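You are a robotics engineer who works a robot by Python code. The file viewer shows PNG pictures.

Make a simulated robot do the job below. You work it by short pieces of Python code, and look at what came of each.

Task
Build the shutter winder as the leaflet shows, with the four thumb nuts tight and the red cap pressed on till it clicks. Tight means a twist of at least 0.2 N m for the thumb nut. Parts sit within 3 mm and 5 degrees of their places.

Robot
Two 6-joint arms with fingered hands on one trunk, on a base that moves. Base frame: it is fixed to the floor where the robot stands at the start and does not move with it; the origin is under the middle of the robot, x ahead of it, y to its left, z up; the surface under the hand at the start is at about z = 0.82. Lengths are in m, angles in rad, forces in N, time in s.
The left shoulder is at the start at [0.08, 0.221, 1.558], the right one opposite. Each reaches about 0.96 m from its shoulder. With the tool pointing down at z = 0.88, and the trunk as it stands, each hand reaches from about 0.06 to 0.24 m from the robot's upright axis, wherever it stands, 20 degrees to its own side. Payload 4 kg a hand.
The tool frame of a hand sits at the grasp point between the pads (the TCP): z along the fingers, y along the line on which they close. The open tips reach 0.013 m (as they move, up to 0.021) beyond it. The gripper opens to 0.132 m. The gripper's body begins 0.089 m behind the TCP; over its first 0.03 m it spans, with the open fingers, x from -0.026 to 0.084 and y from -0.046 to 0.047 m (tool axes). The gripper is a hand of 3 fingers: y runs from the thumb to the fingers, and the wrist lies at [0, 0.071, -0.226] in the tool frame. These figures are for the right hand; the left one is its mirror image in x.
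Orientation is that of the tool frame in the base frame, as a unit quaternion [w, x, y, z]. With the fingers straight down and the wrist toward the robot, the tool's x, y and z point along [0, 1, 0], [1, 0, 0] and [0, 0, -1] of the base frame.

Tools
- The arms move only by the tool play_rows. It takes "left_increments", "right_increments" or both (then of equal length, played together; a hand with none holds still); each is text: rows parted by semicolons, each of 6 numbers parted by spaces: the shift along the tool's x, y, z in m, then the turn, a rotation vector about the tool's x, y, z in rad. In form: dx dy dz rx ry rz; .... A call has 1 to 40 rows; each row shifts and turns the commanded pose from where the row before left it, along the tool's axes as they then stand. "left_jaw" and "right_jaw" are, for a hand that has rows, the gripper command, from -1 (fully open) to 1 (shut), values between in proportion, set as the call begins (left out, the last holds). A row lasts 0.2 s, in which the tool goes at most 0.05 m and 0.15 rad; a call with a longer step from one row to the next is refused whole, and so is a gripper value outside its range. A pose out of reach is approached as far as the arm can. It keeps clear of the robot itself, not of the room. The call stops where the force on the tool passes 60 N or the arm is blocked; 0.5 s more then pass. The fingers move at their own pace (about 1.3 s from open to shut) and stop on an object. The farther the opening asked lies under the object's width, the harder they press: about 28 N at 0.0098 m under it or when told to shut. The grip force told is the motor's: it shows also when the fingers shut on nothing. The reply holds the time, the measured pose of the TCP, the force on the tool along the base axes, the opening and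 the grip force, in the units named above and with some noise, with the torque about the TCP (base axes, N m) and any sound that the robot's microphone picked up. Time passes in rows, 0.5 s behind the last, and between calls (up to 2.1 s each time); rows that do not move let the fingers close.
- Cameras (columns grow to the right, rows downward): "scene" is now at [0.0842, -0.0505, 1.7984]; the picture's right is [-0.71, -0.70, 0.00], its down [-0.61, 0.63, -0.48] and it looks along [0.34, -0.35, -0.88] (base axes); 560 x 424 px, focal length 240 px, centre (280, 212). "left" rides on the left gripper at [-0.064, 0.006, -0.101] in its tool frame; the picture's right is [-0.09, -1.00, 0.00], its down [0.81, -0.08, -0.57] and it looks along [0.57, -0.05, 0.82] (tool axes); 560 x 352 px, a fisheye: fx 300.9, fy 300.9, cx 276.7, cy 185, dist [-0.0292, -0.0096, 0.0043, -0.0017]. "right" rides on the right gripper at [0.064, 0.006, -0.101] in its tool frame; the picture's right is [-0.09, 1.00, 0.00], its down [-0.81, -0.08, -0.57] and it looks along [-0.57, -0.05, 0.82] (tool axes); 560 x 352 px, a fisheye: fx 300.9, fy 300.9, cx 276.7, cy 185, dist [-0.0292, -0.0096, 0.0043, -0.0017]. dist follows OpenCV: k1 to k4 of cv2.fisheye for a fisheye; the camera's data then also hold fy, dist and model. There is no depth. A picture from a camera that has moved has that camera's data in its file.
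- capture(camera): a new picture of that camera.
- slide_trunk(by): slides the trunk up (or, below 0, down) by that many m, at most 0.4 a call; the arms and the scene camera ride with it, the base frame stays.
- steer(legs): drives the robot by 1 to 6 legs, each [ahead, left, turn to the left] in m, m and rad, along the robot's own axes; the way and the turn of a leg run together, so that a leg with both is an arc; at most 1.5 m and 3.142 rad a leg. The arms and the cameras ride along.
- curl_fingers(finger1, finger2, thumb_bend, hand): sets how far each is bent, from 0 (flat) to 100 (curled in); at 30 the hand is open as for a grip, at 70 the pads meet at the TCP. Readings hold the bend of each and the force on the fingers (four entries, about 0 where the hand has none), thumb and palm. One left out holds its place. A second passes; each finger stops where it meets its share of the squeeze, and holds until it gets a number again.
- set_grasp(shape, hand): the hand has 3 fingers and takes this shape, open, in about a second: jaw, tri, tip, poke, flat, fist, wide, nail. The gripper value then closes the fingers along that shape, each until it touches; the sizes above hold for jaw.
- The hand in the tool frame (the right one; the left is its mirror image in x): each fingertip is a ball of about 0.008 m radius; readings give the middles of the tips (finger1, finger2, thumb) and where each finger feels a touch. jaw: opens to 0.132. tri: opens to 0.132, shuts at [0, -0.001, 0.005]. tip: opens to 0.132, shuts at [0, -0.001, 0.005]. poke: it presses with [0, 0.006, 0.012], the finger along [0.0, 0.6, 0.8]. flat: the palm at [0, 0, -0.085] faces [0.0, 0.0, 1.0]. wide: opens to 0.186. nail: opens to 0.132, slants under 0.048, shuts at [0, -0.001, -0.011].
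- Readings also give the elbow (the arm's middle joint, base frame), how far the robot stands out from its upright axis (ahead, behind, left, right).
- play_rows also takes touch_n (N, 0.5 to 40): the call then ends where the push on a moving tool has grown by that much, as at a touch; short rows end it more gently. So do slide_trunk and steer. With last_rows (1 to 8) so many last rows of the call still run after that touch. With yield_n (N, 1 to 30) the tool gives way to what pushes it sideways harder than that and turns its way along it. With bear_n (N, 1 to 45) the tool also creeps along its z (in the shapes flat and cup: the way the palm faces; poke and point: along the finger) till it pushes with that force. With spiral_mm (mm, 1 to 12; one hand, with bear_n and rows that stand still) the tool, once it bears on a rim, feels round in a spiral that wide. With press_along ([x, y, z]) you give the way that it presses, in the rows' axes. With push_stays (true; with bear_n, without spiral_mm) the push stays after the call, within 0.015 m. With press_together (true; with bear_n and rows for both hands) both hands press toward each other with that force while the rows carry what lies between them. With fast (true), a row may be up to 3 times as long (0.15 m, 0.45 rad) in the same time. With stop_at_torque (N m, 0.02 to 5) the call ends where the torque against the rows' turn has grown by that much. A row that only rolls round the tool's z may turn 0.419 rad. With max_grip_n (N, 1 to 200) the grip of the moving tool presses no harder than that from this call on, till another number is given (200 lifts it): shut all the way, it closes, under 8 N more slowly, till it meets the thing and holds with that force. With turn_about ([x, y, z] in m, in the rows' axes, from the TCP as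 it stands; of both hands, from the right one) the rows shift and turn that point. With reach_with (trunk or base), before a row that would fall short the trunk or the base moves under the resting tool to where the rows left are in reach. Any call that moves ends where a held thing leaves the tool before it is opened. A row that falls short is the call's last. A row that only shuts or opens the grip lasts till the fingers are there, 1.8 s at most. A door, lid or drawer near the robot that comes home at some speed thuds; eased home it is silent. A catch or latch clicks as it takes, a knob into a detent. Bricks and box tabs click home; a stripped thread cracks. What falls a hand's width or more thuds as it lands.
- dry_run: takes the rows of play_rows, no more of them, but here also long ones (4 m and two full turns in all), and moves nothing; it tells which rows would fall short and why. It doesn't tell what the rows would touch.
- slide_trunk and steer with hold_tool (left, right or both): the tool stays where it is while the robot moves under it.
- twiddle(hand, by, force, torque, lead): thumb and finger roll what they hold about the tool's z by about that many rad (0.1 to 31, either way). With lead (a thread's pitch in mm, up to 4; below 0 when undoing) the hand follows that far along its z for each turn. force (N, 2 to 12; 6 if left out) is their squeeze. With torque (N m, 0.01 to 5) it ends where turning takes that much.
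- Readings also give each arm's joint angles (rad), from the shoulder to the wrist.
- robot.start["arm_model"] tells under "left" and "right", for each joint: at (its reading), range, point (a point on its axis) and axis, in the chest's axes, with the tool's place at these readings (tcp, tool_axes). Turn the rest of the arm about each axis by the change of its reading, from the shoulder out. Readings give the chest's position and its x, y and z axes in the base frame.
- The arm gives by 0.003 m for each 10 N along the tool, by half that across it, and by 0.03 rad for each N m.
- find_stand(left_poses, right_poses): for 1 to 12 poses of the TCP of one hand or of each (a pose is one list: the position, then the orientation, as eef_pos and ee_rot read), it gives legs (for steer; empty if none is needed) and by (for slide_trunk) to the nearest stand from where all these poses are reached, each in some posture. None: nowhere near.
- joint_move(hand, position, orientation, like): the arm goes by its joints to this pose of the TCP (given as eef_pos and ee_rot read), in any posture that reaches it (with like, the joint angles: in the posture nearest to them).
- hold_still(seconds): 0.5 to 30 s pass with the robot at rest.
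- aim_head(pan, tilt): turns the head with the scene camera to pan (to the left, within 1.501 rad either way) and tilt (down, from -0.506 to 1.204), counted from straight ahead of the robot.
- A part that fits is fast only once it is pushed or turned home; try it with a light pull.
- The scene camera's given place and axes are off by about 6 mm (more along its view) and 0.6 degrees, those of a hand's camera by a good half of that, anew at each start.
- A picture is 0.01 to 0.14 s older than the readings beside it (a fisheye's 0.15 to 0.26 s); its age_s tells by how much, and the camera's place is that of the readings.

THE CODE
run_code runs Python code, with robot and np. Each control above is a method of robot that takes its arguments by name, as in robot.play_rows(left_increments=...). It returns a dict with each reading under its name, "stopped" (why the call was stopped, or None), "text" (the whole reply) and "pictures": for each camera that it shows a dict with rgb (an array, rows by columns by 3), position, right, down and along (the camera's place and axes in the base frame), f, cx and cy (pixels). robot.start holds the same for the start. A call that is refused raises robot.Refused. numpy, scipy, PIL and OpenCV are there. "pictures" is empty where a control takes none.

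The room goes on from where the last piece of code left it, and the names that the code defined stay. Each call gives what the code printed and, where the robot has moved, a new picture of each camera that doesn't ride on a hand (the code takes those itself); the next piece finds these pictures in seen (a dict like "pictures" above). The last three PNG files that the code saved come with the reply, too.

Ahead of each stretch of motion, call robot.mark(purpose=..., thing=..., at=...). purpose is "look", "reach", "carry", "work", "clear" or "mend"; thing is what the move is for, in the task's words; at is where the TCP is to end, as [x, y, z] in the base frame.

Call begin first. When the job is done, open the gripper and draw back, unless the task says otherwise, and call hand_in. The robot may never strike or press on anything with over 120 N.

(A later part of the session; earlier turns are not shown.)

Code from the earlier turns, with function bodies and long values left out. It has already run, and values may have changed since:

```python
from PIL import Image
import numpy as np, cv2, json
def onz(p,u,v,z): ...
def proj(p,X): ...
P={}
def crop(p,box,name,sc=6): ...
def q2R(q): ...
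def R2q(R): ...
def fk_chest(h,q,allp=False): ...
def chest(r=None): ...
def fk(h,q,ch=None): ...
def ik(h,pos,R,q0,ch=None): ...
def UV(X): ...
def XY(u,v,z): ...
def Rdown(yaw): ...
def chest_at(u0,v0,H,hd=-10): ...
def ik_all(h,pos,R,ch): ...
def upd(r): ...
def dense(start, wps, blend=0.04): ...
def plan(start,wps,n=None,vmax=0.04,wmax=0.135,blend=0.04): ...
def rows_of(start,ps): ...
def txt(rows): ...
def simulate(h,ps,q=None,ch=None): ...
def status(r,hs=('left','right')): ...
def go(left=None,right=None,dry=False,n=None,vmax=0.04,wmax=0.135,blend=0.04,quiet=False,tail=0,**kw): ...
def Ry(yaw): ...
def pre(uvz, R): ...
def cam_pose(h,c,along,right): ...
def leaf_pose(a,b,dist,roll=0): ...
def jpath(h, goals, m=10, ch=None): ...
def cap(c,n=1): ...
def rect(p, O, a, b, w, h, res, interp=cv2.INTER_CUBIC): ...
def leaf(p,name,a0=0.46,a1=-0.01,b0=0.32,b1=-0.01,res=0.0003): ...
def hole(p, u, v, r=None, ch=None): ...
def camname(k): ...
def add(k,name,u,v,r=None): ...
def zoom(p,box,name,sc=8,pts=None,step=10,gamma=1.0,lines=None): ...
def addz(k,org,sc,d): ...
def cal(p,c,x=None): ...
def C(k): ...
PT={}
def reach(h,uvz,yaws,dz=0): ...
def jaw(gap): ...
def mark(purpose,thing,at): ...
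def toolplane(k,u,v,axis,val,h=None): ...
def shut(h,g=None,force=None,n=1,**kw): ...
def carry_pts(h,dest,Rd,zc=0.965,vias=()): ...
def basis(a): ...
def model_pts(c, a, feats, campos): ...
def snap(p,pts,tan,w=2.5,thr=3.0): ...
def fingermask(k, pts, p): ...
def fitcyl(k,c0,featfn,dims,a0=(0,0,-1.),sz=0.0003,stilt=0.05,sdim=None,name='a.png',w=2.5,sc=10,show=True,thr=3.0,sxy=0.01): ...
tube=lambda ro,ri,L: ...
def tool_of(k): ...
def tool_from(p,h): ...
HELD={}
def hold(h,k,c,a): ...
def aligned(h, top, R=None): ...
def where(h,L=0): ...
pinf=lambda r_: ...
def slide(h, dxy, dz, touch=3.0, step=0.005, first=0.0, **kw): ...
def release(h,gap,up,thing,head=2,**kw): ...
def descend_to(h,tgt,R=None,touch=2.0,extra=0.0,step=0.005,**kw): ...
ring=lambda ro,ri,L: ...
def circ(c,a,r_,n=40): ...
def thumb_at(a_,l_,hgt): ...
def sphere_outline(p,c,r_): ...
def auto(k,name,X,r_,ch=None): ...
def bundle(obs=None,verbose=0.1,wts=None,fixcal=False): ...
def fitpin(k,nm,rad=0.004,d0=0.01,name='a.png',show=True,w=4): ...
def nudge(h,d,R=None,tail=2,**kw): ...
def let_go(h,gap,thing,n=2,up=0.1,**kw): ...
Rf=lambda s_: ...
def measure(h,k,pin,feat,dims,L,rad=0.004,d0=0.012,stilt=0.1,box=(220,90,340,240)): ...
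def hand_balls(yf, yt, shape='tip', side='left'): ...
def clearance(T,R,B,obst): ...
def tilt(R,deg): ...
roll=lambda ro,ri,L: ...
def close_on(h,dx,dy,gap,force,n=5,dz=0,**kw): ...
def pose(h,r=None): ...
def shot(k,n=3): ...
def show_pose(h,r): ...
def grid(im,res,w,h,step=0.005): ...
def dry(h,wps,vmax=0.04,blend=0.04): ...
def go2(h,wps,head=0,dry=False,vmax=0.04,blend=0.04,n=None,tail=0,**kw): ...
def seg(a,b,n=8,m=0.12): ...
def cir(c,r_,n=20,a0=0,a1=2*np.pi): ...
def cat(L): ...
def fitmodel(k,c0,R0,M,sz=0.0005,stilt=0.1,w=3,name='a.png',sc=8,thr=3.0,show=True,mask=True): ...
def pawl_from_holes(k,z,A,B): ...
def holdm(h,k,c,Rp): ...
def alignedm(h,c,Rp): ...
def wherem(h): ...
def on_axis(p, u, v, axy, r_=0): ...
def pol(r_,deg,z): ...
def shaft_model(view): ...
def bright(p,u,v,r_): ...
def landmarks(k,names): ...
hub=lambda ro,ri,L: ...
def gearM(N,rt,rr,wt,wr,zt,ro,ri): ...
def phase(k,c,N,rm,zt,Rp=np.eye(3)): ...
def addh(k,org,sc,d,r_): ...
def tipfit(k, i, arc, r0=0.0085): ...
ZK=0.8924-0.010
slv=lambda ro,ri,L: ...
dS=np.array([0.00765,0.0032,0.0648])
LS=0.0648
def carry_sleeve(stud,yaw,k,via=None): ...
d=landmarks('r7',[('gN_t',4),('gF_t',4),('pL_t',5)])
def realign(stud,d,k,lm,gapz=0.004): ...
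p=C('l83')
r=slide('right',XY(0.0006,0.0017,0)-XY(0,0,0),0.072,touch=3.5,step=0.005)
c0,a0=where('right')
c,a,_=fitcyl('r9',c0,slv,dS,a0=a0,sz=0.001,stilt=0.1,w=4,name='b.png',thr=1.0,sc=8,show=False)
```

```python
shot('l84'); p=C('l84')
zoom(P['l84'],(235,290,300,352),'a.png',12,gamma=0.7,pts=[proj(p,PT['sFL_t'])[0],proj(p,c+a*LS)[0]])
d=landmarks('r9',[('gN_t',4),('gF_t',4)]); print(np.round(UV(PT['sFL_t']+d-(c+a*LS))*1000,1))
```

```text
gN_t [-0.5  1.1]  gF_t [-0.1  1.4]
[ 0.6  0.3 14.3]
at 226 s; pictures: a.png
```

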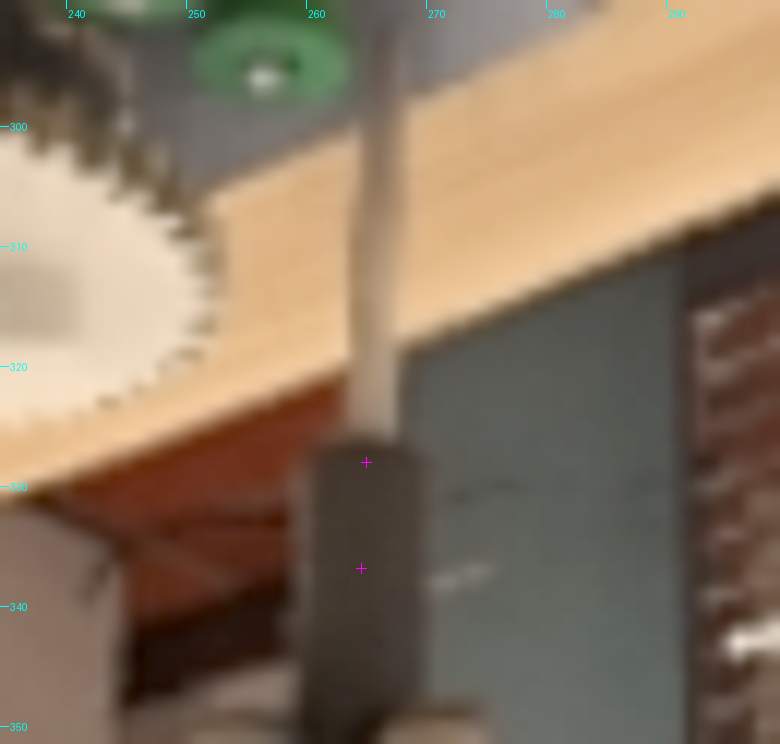

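```python
r=slide('right',None,0.056,touch=6,step=0.005)
if not r['stopped']:
    r=let_go('right',0.026,'black sleeve',n=2)
shot('r10'); zoom(P['r10'],(150,20,410,260),'a.png',4,gamma=0.7)
c,a,_=fitcyl('r10',PT['sFL_b']+[0,0,LS],slv,dS,sz=0.002,stilt=0.02,w=5,name='b.png',thr=1.0,sc=8)
```

```text
t 229.1 stopped None
right uvz [ 0.8724 -0.4399  0.8928] yaw 150.0 tilt [-0.053  0.041] F [2.1, 0.3, -0.1] T [-0.03, 0.01, 0.0] gap 0.0064 gf 9.8
moved [  0.0809  -1.6104 -55.7   ]
released 231.1 0.027 [0.0, 0.0, 0.0, 0.0, 0.0, 0.1]
fit top [ 0.87   -0.4366  0.8975] axis [-0.004 -0.017] dims [ 7.65  3.2  64.8 ] n 69 rms 0.23
at 231 s; pictures: scene, a.png, b.png
```

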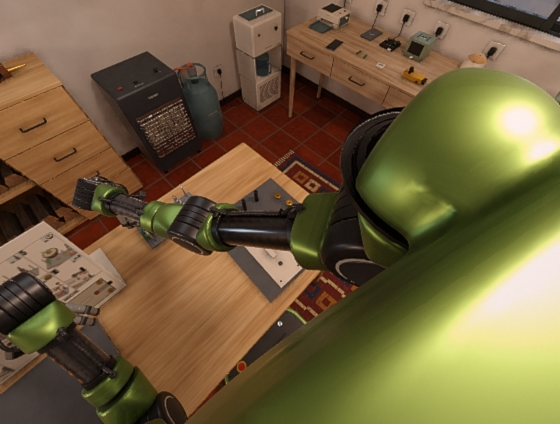

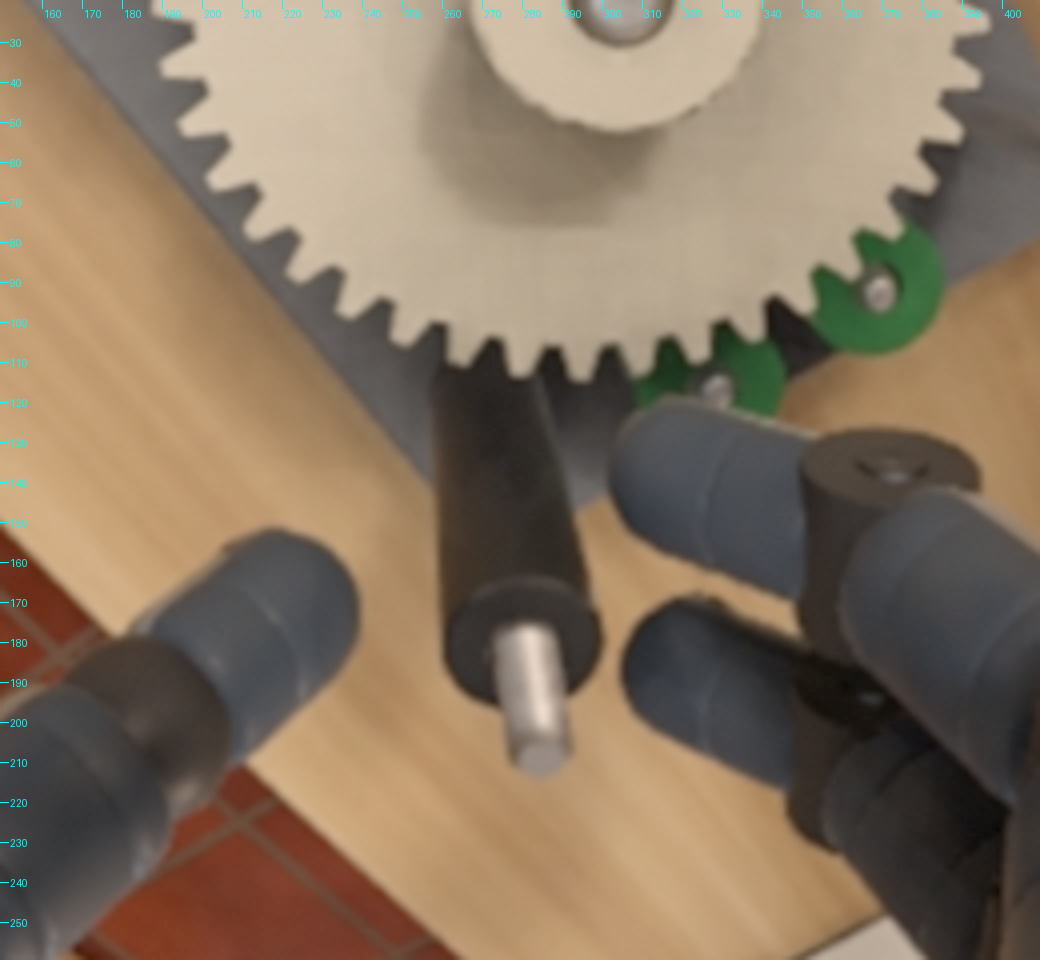

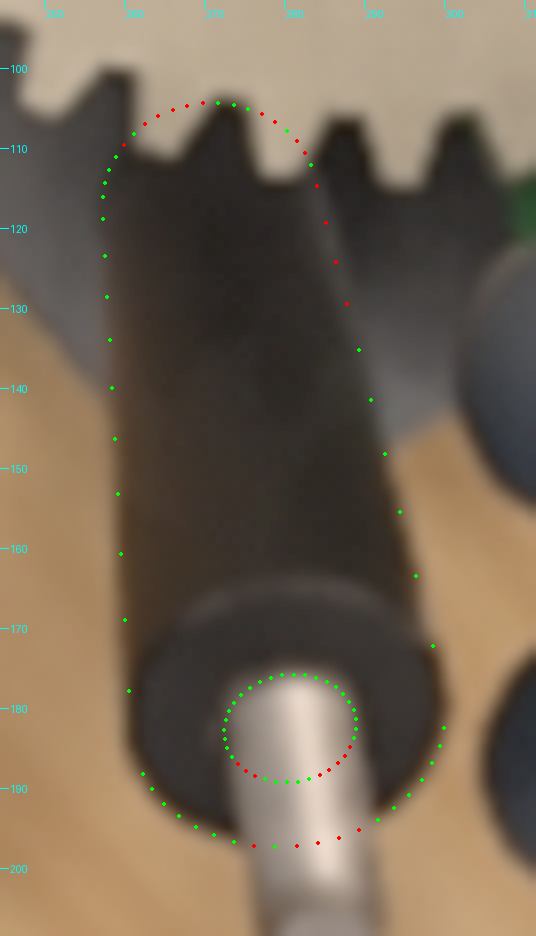

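```python
HS=HELD['right']
def fetch_sleeve(nm,yaw,k,zc=0.965):
    T,R=pose('right'); Rk=Ry(yaw); Tk=np.r_[PT[nm][:2],ZK]-Rk@np.array([-0.0008,0.0028,0])
    mark('reach','black sleeve',Tk)
    r=go2('right',[(np.r_[T[:2],zc],R),(np.r_[Tk[:2],zc-0.01],Rk),(Tk,Rk)],blend=0.03,tail=3,right_jaw=jaw(0.034))
    shot(k); c,a,_=fitcyl(k,PT[nm],slv,dS,sz=0.0003,stilt=0.001,w=7,name='b.png',thr=1.0,sc=8)
    T,R=pose('right'); o=R.T@(c-T); print('in tool',np.round(o*1000,1)); zoom(P[k],(0,0,560,352),'a.png',2,gamma=0.7); return c,o
PT['k2']=XY(0.6610,-0.6935,0.8922)
c,o=fetch_sleeve('k2',136,'r11')
```

```text
t 235.0 stopped None
right uvz [ 0.6601 -0.6943  0.8807] yaw 136.0 tilt [-0.     0.004] F [-0.3, 0.0, 0.5] T [0.02, -0.01, 0.02] gap 0.0349 gf 0.1
  err mm [-2.4  1.7 -1.7] maxerr 0.0000 minmargin 0.41(end 0.61) elbow zmin 1.036 qend [-0.05  0.03  0.    1.86 -0.48 -1.4  -2.36]
fit top [ 0.6597 -0.6918  0.8923] axis [ 0. -0.] dims [ 7.65  3.2  64.8 ] n 96 rms 0.13
in tool [ -1.6   2.1 -11.6]
at 235 s; pictures: scene, b.png, a.png
```

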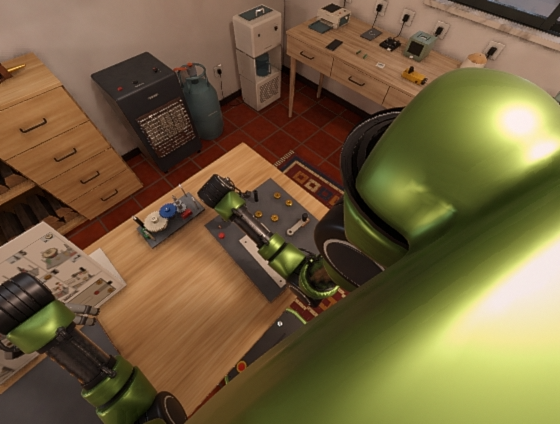

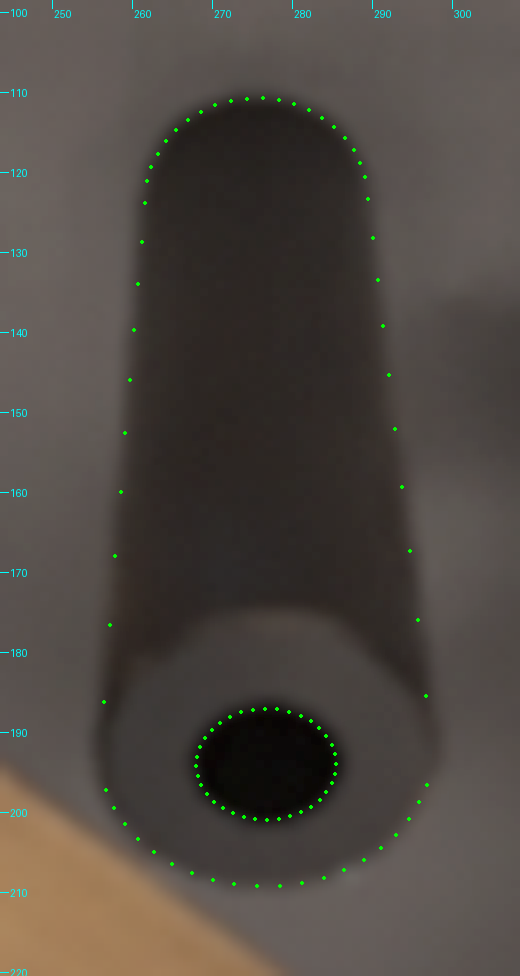

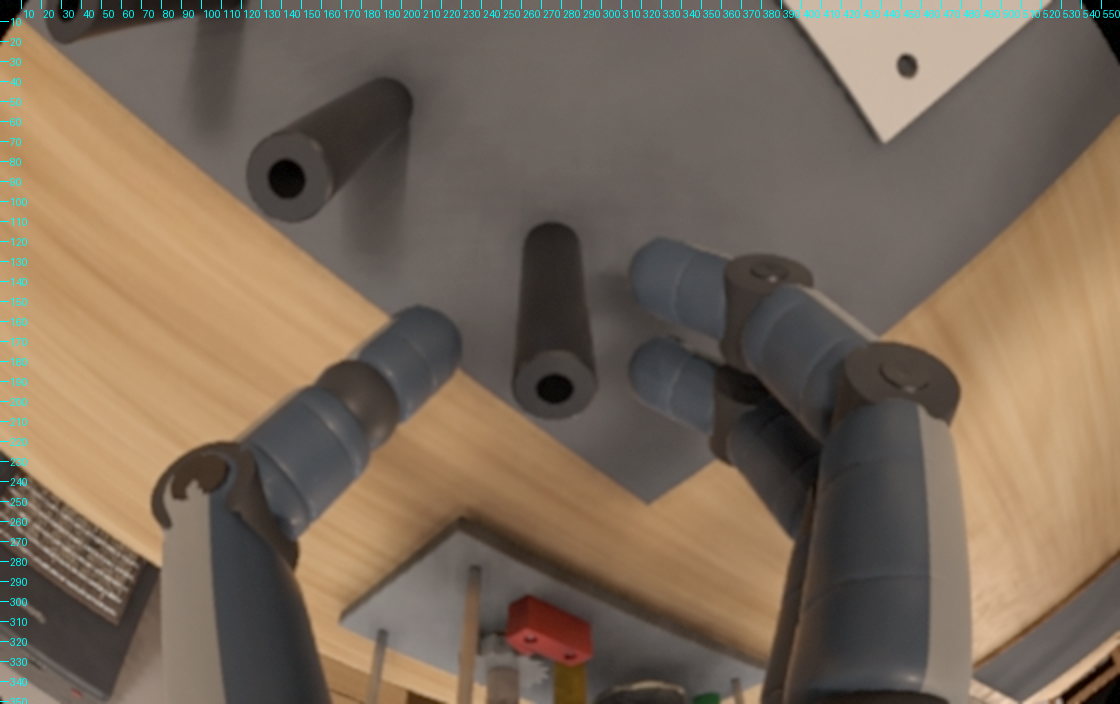

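```python
def grab_sleeve(o,c,k):
    r=close_on('right',o[0]+0.0008,o[1]-0.0028,0.002,10,n=4)
    assert 0.004<r['right_finger_gap']<0.011 and min(r['right_finger forces'][:2])>1.5
    shot(k); c,a,_=fitcyl(k,c,slv,dS,sz=0.0003,stilt=0.1,w=5,thr=1.0,show=False); hold('right',k,c,a)
    HELD['right']=(np.r_[HS[0][:2],HELD['right'][0][2]],HS[1])
grab_sleeve(o,c,'r12')
c,a=carry_sleeve('sNL',152,'r13')
d=landmarks('r13',[('gN_t',4),('gF_t',4),('pL_t',5)])
print('stud-bottom',np.round(UV(PT['sNL_t']+d-(c+a*LS))*1000,1))
shot('l85'); p=C('l85')
zoom(P['l85'],(195,285,255,345),'c.png',12,gamma=0.7,pts=[proj(p,PT['sNL_t'])[0],proj(p,c+a*LS)[0]])
```

```text
t 236.7 stopped None
right uvz [ 0.6639 -0.6955  0.882 ] yaw 135.9 tilt [-0.004  0.007] F [-0.8, 1.0, 0.5] T [0.03, -0.01, 0.03] gap 0.007 gf 7.1
[[0.0114, 0.0102, 0.0049], [-0.0128, 0.0095, 0.0051], [-0.0004, -0.0133, 0.0034]] [[0.0059, 0.0065, 0.0052], [-0.0055, 0.006, 0.0055], [0.0012, -0.0065, 0.0036]] [1.9, 2.3, 0.1, 0.1, 3.6, 0.1]
fit top [ 0.6605 -0.6917  0.8923] axis [ 0.035 -0.014] dims [ 7.65  3.2  64.8 ] n 50 rms 0.3
in hand (array([-0.0004,  0.0051, -0.0103]), array([-0.0095, -0.04  ,  0.9992]))
t 240.0 stopped None
right uvz [ 0.794  -0.4376  0.9709] yaw 152.0 tilt [-0.058  0.046] F [0.4, -0.2, -0.6] T [0.0, 0.0, 0.01] gap 0.0068 gf 9.9
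  err mm [ 0.7  1.4 -3.1] maxerr 0.0000 minmargin 0.35(end 0.49) elbow zmin 1.037 qend [-0.45  0.6   0.    1.34 -0.47 -1.52 -2.27]
[[0.0124, 0.0084, 0.0051], [-0.0117, 0.0082, 0.0047], [0.0001, -0.0115, 0.003]] [4.9, 4.8, 0.0, 0.0, 8.0, 0.1]
fit top [ 0.7931 -0.4356  0.9816] axis [-0.031  0.022] dims [ 7.65  3.2  64.8 ] n 78 rms 0.23
in hand (array([-0.0014,  0.0025, -0.0106]), array([ 0.0104, -0.0315,  0.9995]))
  gN_t [0.5 1.1]  gF_t [0.5 1.2]  pL_t [0.3 0.7]
stud-bottom [-0.8 -0.9 -5.1]
at 240 s; pictures: scene, a.png, b.png, c.png
```

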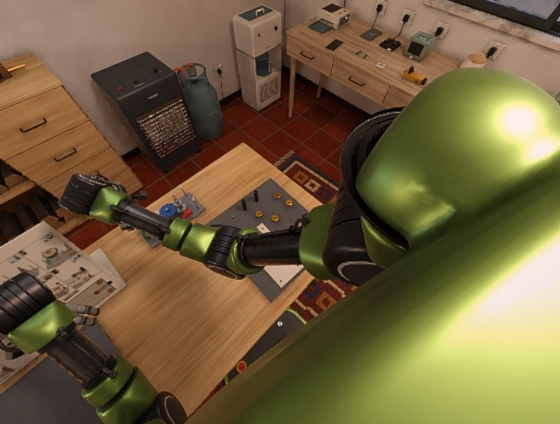

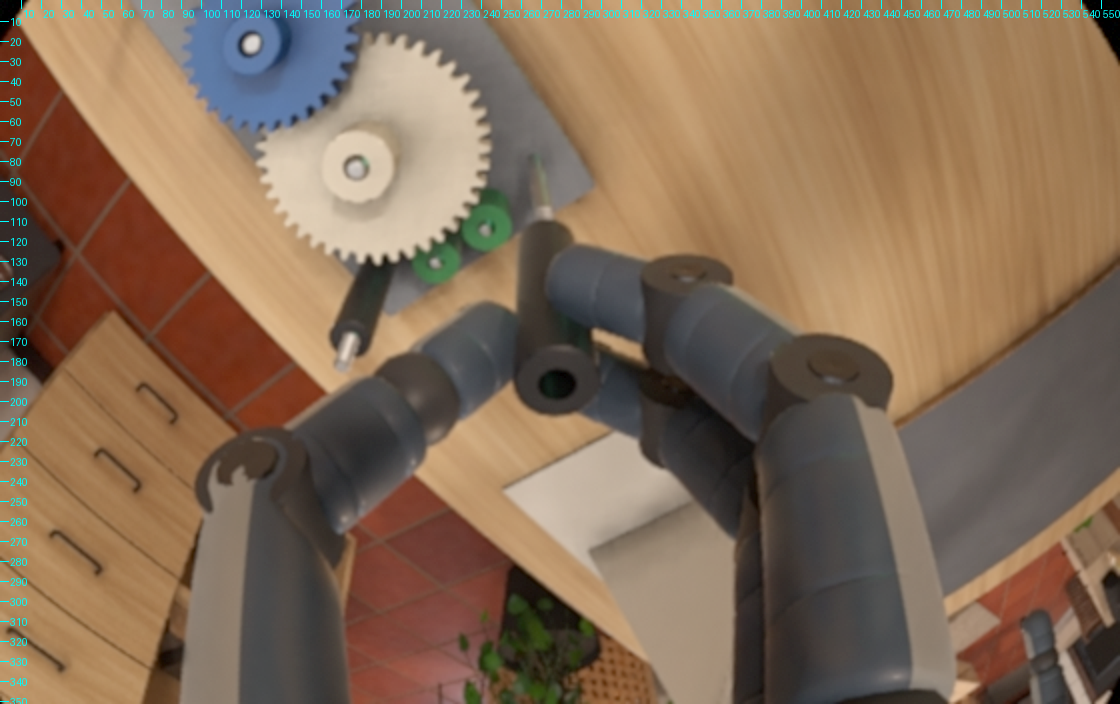

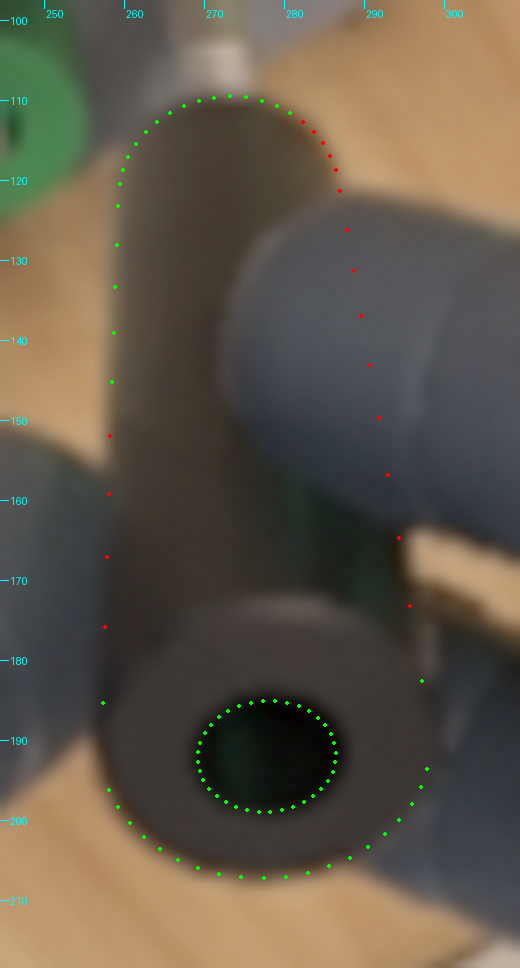

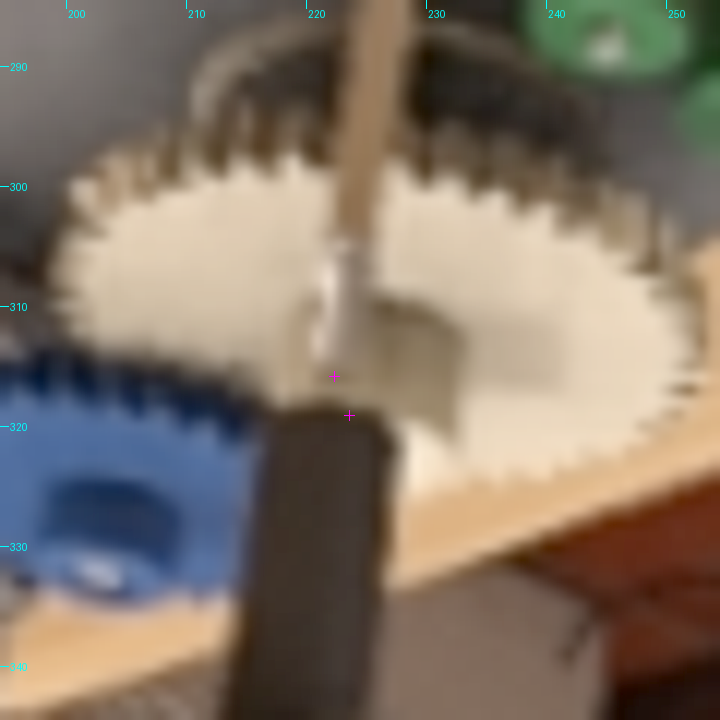

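```python
def realign(stud,d,k,lm,gapz=0.004):
    bx=pose('right')[1][:,0]*0.001
    Tt,Rt=aligned('right',PT[stud+'_t']+np.r_[(d-bx)[:2],0]+[0,0,LS+gapz])
    mark('carry','black sleeve',np.r_[Tt[:2],0.895])
    r=nudge('right',Tt-pose('right')[0],Rt,tail=3)
    shot(k); d=landmarks(k,lm)
    c0,a0=where('right'); c,a,_=fitcyl(k,c0,slv,dS,a0=a0,sz=0.0004,stilt=0.1,w=3,name='b.png',thr=1.0,sc=8); hold('right',k,c,a)
    e=PT[stud+'_t']+d-bx-(c+a*LS); print('stud-bottom',np.round(UV(e)*1000,1)); return c,a,e
c,a,e=realign('sNL',d,'r14',[('gN_t',4),('gF_t',4),('pL_t',5)])
shot('l86'); p=C('l86')
zoom(P['l86'],(200,295,245,340),'a.png',16,gamma=0.7,pts=[proj(p,PT['sNL_t'])[0],proj(p,PT['sNL_t']-e)[0]])
```

```text
t 240.9 None asked [-2.   1.2 -0.9] moved [-2.9  1.1 -1.1] F [-0.3, 0.3, -0.3]
  gN_t [-0.1  0.2]  gF_t [-0.   0.3]  pL_t [-0.3 -0. ]
fit top [ 0.7897 -0.4343  0.9806] axis [-0.002 -0.001] dims [ 7.65  3.2  64.8 ] n 73 rms 0.27
in hand (array([-0.0013,  0.0026, -0.0107]), array([ 0.0106, -0.0315,  0.9994]))
stud-bottom [ 0.5 -0.6 -3.9]
at 241 s; pictures: scene, b.png, a.png
```

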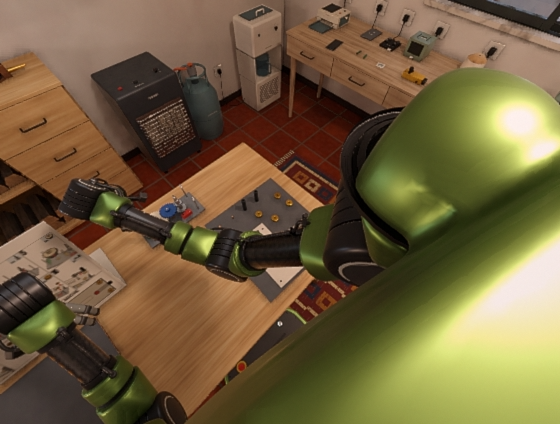

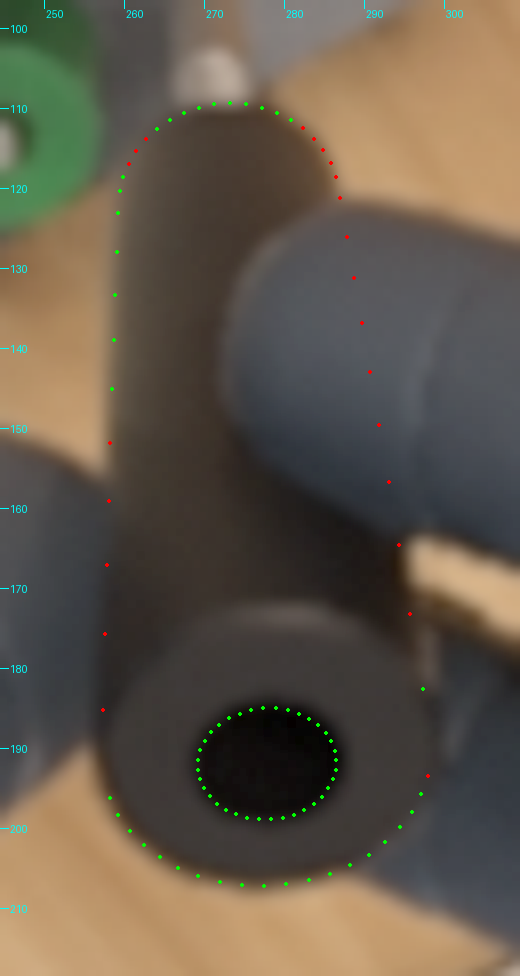

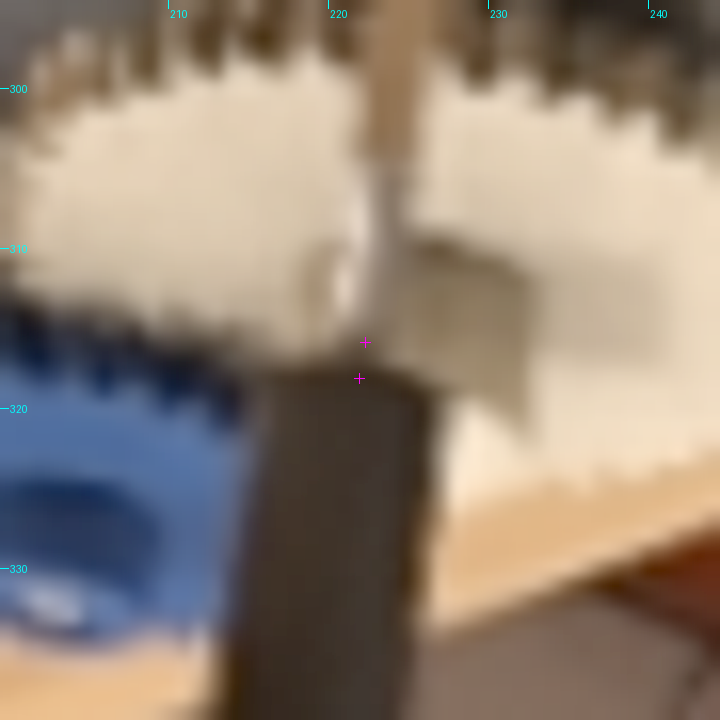

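```python
def put_sleeve(stud,e,k,zend=0.896):
    T,R=pose('right'); r=slide('right',e,T[2]-zend,touch=5,step=0.005); print(r['right_finger forces'])
    shot(k); c0,a0=where('right'); c,a,_=fitcyl(k,c0,slv,dS,a0=a0,sz=0.001,stilt=0.1,w=4,thr=1.0,show=False)
    ok=(not r['stopped']) and np.linalg.norm((c-PT[stud+'_t'])[:2])<0.003 and c[2]<0.915
    if ok:
        r=let_go('right',0.026,'black sleeve',n=2); shot(k+'b'); k=k+'b'
        c,a,_=fitcyl(k,PT[stud+'_b']+[0,0,LS],slv,dS,sz=0.002,stilt=0.02,w=5,thr=1.0,show=False)
    zoom(P[k],(150,20,410,260),'a.png',4,gamma=0.7); return ok
print(put_sleeve('sNL',XY(0.0007,-0.0004,0)-XY(0,0,0),'r15'))
```

```text
t 244.9 stopped None
right uvz [ 0.7918 -0.4358  0.8983] yaw 152.1 tilt [-0.03  0.02] F [-0.3, 1.1, 0.4] T [-0.01, 0.02, 0.03] gap 0.0072 gf 6.7
moved [  0.701    0.6313 -71.5   ]
[4.9, 4.9, 0.1, 0.0, 6.2, 0.1]
fit top [ 0.7897 -0.4332  0.9091] axis [ 0.004 -0.011] dims [ 7.65  3.2  64.8 ] n 63 rms 0.23
released 246.3 0.0279 [0.0, 0.0, 0.0, 0.0, 0.1, 0.0]
fit top [ 0.789  -0.4344  0.8974] axis [-0.008 -0.002] dims [ 7.65  3.2  64.8 ] n 68 rms 0.21
True
at 246 s; pictures: scene, a.png
```

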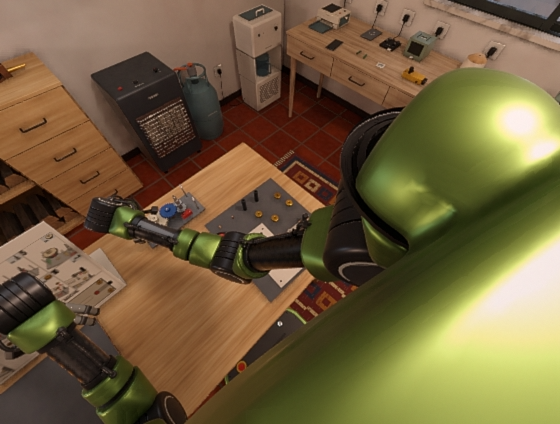

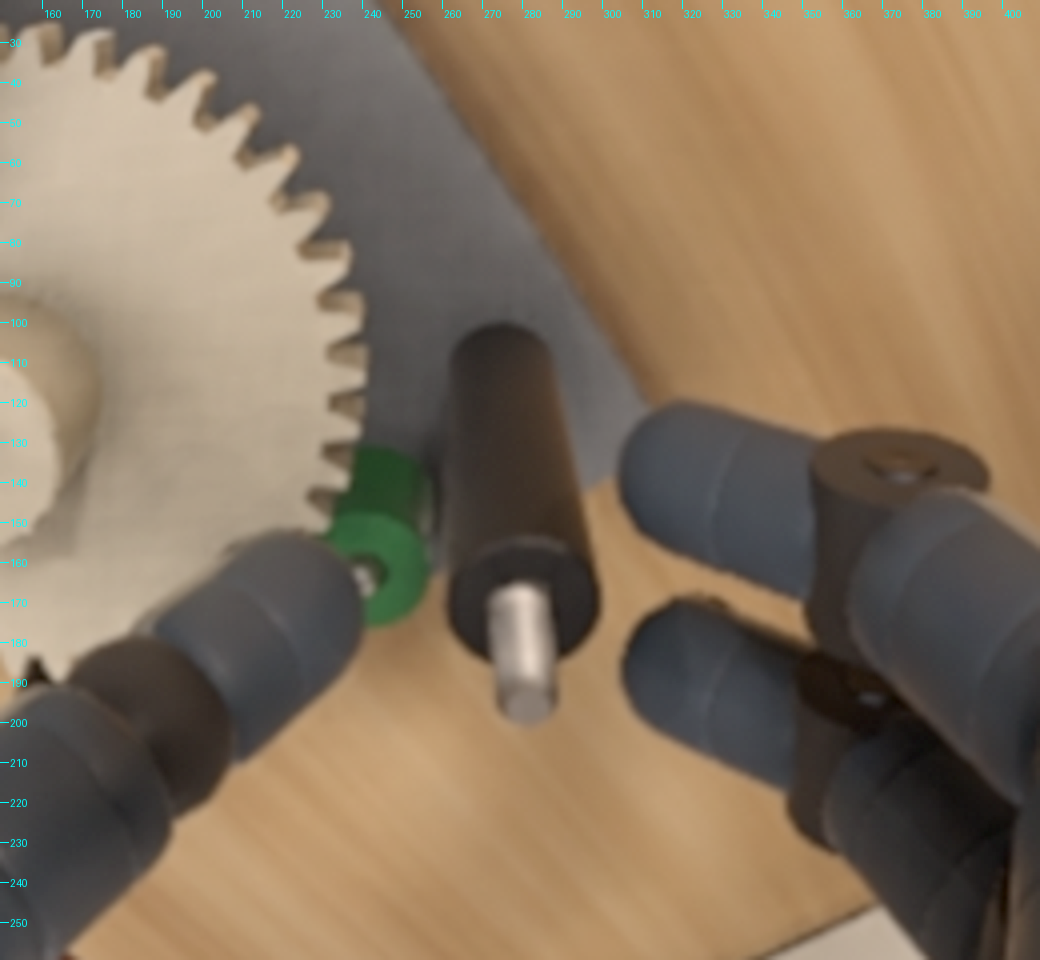

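```python
OB2={'shaft':(PT['pR_t'],0.006,0.88,0.926),'tip':(PT['pR_t'],0.003,0.92,0.937),'collar':(PT['pR_t'],0.008,0.88,0.908),'pinion':(PT['pR_t'],0.016,0.87,0.886),'blue':(PT['pM_t'],0.032,0.87,0.885)}
B=hand_balls(0.021,0.022,'tip','right')
for st in ('sFR','sNR'):
    for z in (0.892,0.90):
        print(st,z,[(y,round(clearance(np.r_[PT[st+'_t'][:2],z]-Ry(y)@np.array([0,0.003,0]),Ry(y),B,OB2)[0]*1000)) for y in (100,120,135,150,160,168,175)])
print(reach('right',(0.866,-0.627,0.99),[160,165,170,175]),'\n',reach('right',(0.866,-0.627,0.895),[160,165,170,175]))
```

```text
sFR 0.892 [(100, 7), (120, 5), (135, 7), (150, 5), (160, 7), (168, 11), (175, 14)]
sFR 0.9 [(100, 9), (120, 7), (135, 9), (150, 7), (160, 9), (168, 12), (175, 16)]
sNR 0.892 [(100, 16), (120, 22), (135, 27), (150, 33), (160, 33), (168, 29), (175, 26)]
sNR 0.9 [(100, 19), (120, 23), (135, 28), (150, 34), (160, 34), (168, 31), (175, 28)]
160:0.30(el1.34 j7 -2.7) 165:0.21(el1.35 j7 -2.8) 170:0.12(el1.36 j7 -2.9) 175:0.02(el1.36 j7 -3.0) 
 160:0.38(el1.13 j7 -2.6) 165:0.28(el1.14 j7 -2.7) 170:0.17(el1.15 j7 -2.8) 175:0.05(el1.16 j7 -2.9)
at 246 s; pictures: none, as the robot has not moved
```

```python
HS=((HS[0]+HELD['right'][0])/2,(HS[1]+HELD['right'][1])/2)
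c,o=fetch_sleeve('k3',138,'r16',zc=0.96)
```

```text
t 249.8 stopped None
right uvz [ 0.657  -0.7551  0.8828] yaw 138.1 tilt [0. 0.] F [-1.0, 0.3, -0.2] T [0.03, -0.01, 0.03] gap 0.0355 gf 0.0
  err mm [-1.3 -0.1  0.4] maxerr 0.0000 minmargin 0.43(end 0.47) elbow zmin 1.036 qend [ 0.1   0.02  0.    1.86 -0.38 -1.31 -2.53]
fit top [ 0.6572 -0.7524  0.8925] axis [-0. -0.] dims [ 7.65  3.2  64.8 ] n 95 rms 0.33
in tool [-2.2  1.6 -9.7]
at 250 s; pictures: scene, b.png, a.png
```

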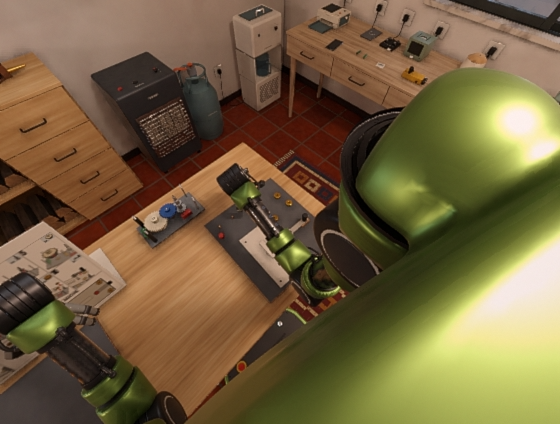

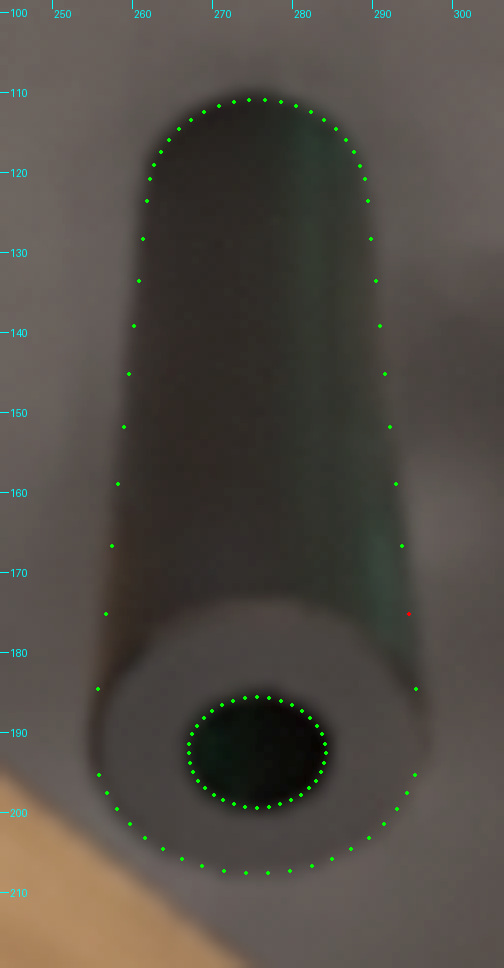

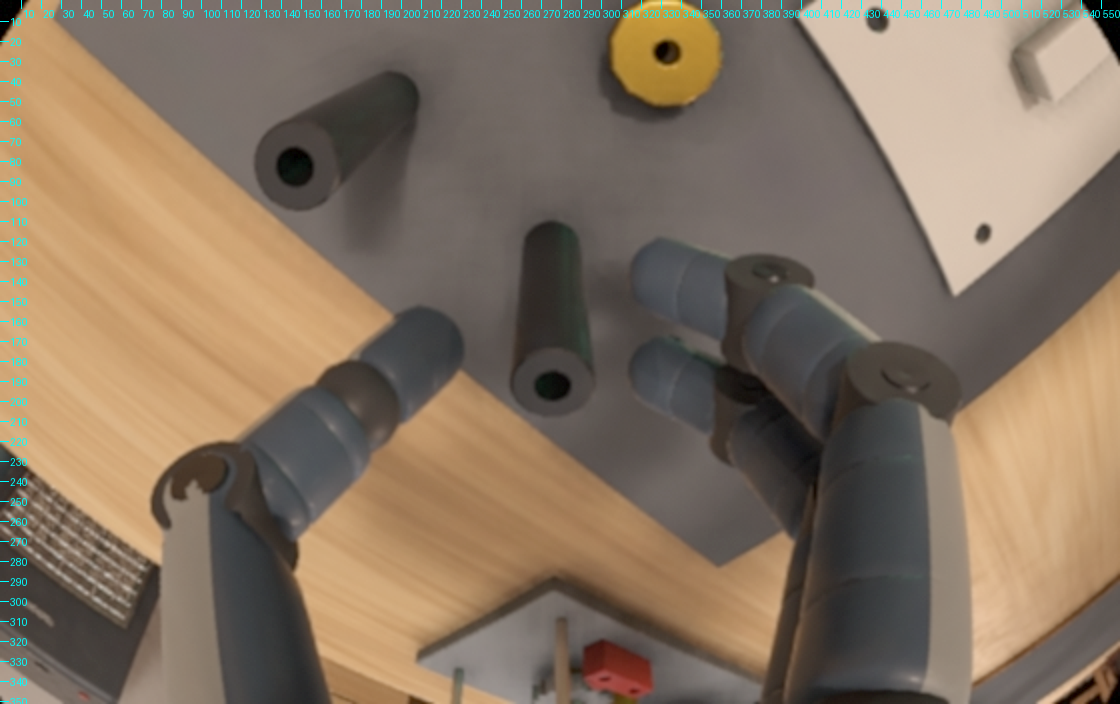

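```python
grab_sleeve(o+[0.0003,0,0],c,'r17')
c,a=carry_sleeve('sFR',166,'r18')
p=C('r18'); zoom(P['r18'],(220,20,460,260),'c.png',4,gamma=0.7,pts=[proj(p,PT[n_])[0] for n_ in ('sFR_t','sFR_b','sNR_t','sNR_b','pM_t','pL_t','cNR','cFR','qR_t','qL_t')]+[proj(p,c+a*LS)[0]])
```

```text
t 251.5 stopped None
right uvz [ 0.658  -0.7547  0.8819] yaw 138.1 tilt [0. 0.] F [-0.1, -0.4, 1.6] T [0.0, 0.0, 0.04] gap 0.0059 gf 8.4
[[0.012, 0.0106, 0.0059], [-0.0119, 0.012, 0.0057], [-0.0004, -0.0138, 0.0044]] [[0.0062, 0.007, 0.0065], [-0.0066, 0.0064, 0.007], [0.001, -0.0057, 0.003]] [1.3, 0.6, 0.0, 0.0, 1.2, 0.1]
Traceback (most recent call last):
  File "code147", line 1, in <module>
    grab_sleeve(o+[0.0003,0,0],c,'r17')
    ~~~~~~~~~~~^^^^^^^^^^^^^^^^^^^^^^^^
  File "code141", line 3, in grab_sleeve
    assert 0.004<r['right_finger_gap']<0.011 and min(r['right_finger forces'][:2])>1.5
           ^^^^^^^^^^^^^^^^^^^^^^^^^^^^^^^^^^^^^^^^^^^^^^^^^^^^^^^^^^^^^^^^^^^^^^^^^^^
AssertionError
at 251 s; pictures: scene
```

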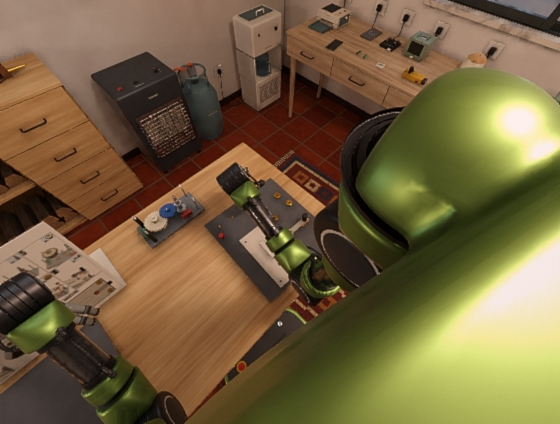

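```python
shot('r17'); c,a,_=fitcyl('r17',c,slv,dS,sz=0.0003,stilt=0.1,w=5,thr=1.0,name='b.png',sc=8); hold('right','r17',c,a)
rr=robot.capture(camera='right'); print({k:v for k,v in rr.items() if k.startswith('right') and ('finger' in k or 'grip' in k)})
```

```text
fit top [ 0.6564 -0.7531  0.8926] axis [-0.004  0.018] dims [ 7.65  3.2  64.8 ] n 78 rms 0.15
in hand (array([-0.0002,  0.0022, -0.0107]), array([-0.0081,  0.0169,  0.9998]))
{}
at 251 s; pictures: b.png
```

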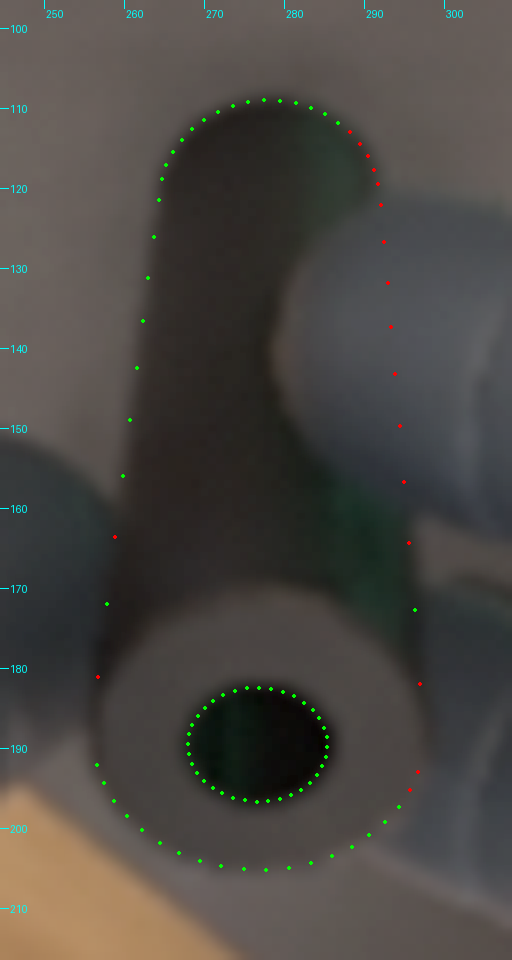

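```python
r=shut('right',0.002,10,n=1)
assert min(r['right_finger forces'][:2])>1.5
HELD['right']=(np.r_[HS[0][:2],HELD['right'][0][2]],HS[1])
c,a=carry_sleeve('sFR',166,'r18')
p=C('r18'); zoom(P['r18'],(220,20,460,260),'c.png',4,gamma=0.7,pts=[proj(p,PT[n_])[0] for n_ in ('sFR_t','sFR_b','sNR_t','sNR_b','pM_t','pL_t','cNR','cFR','qR_t','qL_t')]+[proj(p,c+a*LS)[0]])
```

```text
t 251.9 stopped None
right uvz [ 0.658  -0.7549  0.8814] yaw 137.9 tilt [0. 0.] F [-0.4, 0.1, 0.5] T [0.01, 0.0, 0.01] gap 0.007 gf 7.5
[[0.0115, 0.0118, 0.0055], [-0.0118, 0.0098, 0.0048], [0.0001, -0.0125, 0.0038]] [2.9, 3.3, 0.0, 0.0, 5.4, 0.0]
t 255.0 stopped None
right uvz [ 0.8723 -0.6294  0.9725] yaw 165.8 tilt [-0.049  0.023] F [0.5, 0.2, 0.1] T [0.02, 0.03, -0.02] gap 0.0056 gf 7.1
  err mm [ 3.  -0.2 -1. ] maxerr 0.0000 minmargin 0.18(end 0.19) elbow zmin 1.035 qend [-0.08  0.63  0.    1.26 -0.18 -1.28 -2.81]
[[0.0114, 0.0099, 0.0059], [-0.0118, 0.0098, 0.0048], [0.0001, -0.0125, 0.0038]] [3.5, 3.8, 0.0, 0.1, 6.0, 0.0]
fit top [ 0.8699 -0.6288  0.9835] axis [-0.019  0.018] dims [ 7.65  3.2  64.8 ] n 78 rms 0.14
in hand (array([-0.0001,  0.0031, -0.0108]), array([-0.0004, -0.0274,  0.9996]))
at 255 s; pictures: scene, a.png, b.png, c.png
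```

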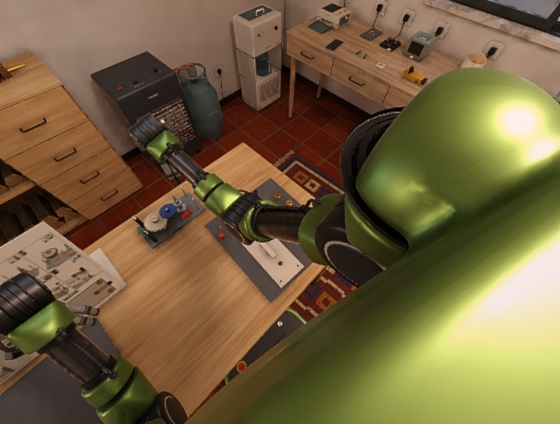

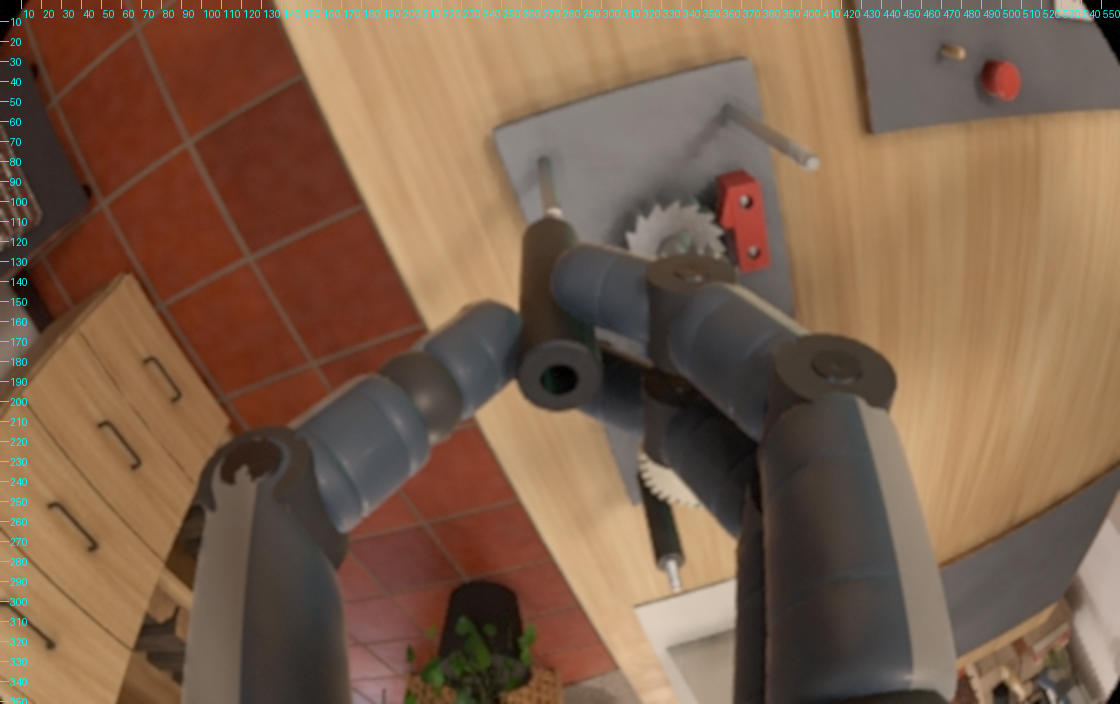

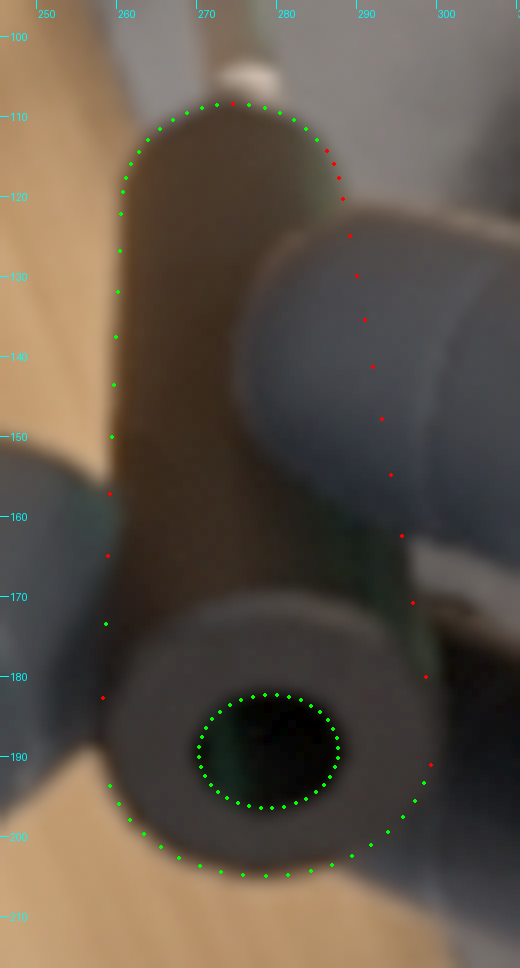

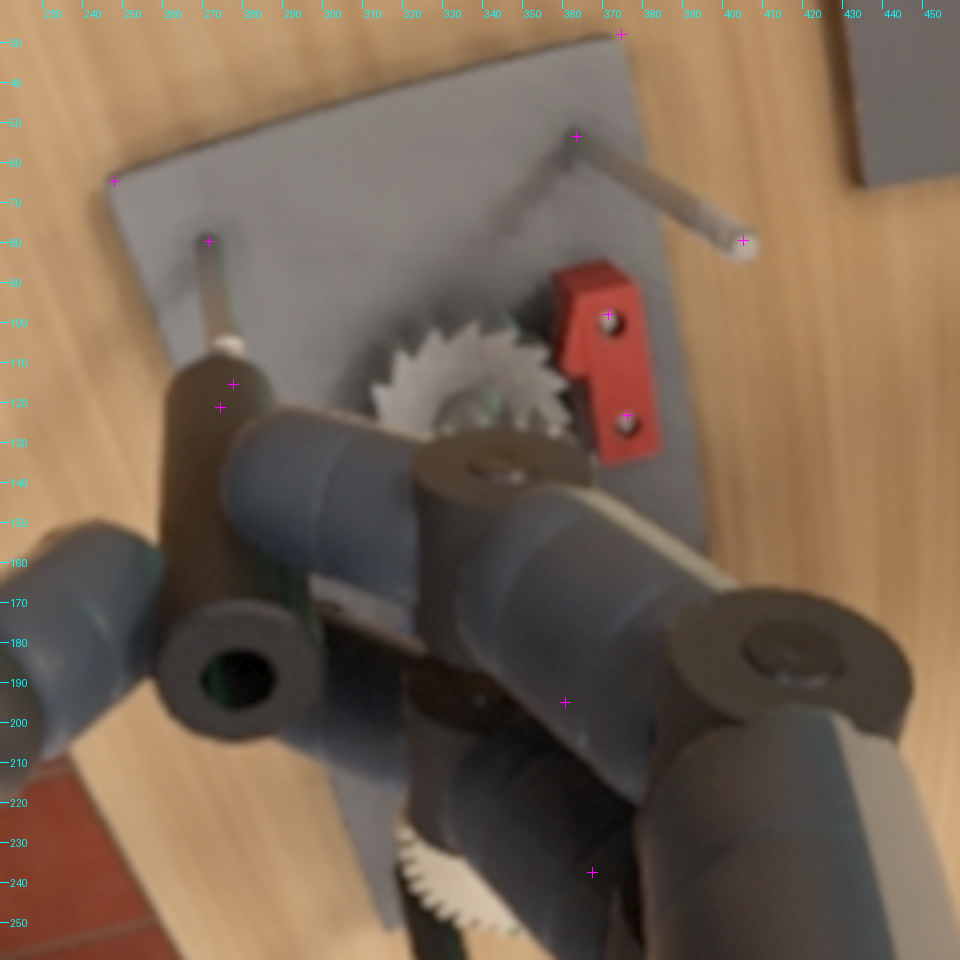

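```python
X=onz(C('r18'),477,25.5,0.829); print(UV(X))
ims=[]
for k in ['r18','r16','r11','r5','l80','l70','r2','l79']:
    p=C(k); u_,v_=proj(p,X)[0]; s=max(14,int(0.035/np.linalg.norm(X-p['position'])*300))
    im=zoom(p,(u_-s,v_-s,u_+s,v_+s),None,8,step=0,gamma=0.7,pts=[(u_,v_)]).resize((340,340)); ims.append(im)
W=Image.new('RGB',(1360,680))
for i,im in enumerate(ims): W.paste(im,(i%4*340,i//4*340))
W.save('a.png'); zoom(P['r18'],(420,0,560,80),'b.png',9,gamma=0.8)
```

```text
[ 0.6586 -0.6303  0.829 ]
at 255 s; pictures: a.png, b.png
```

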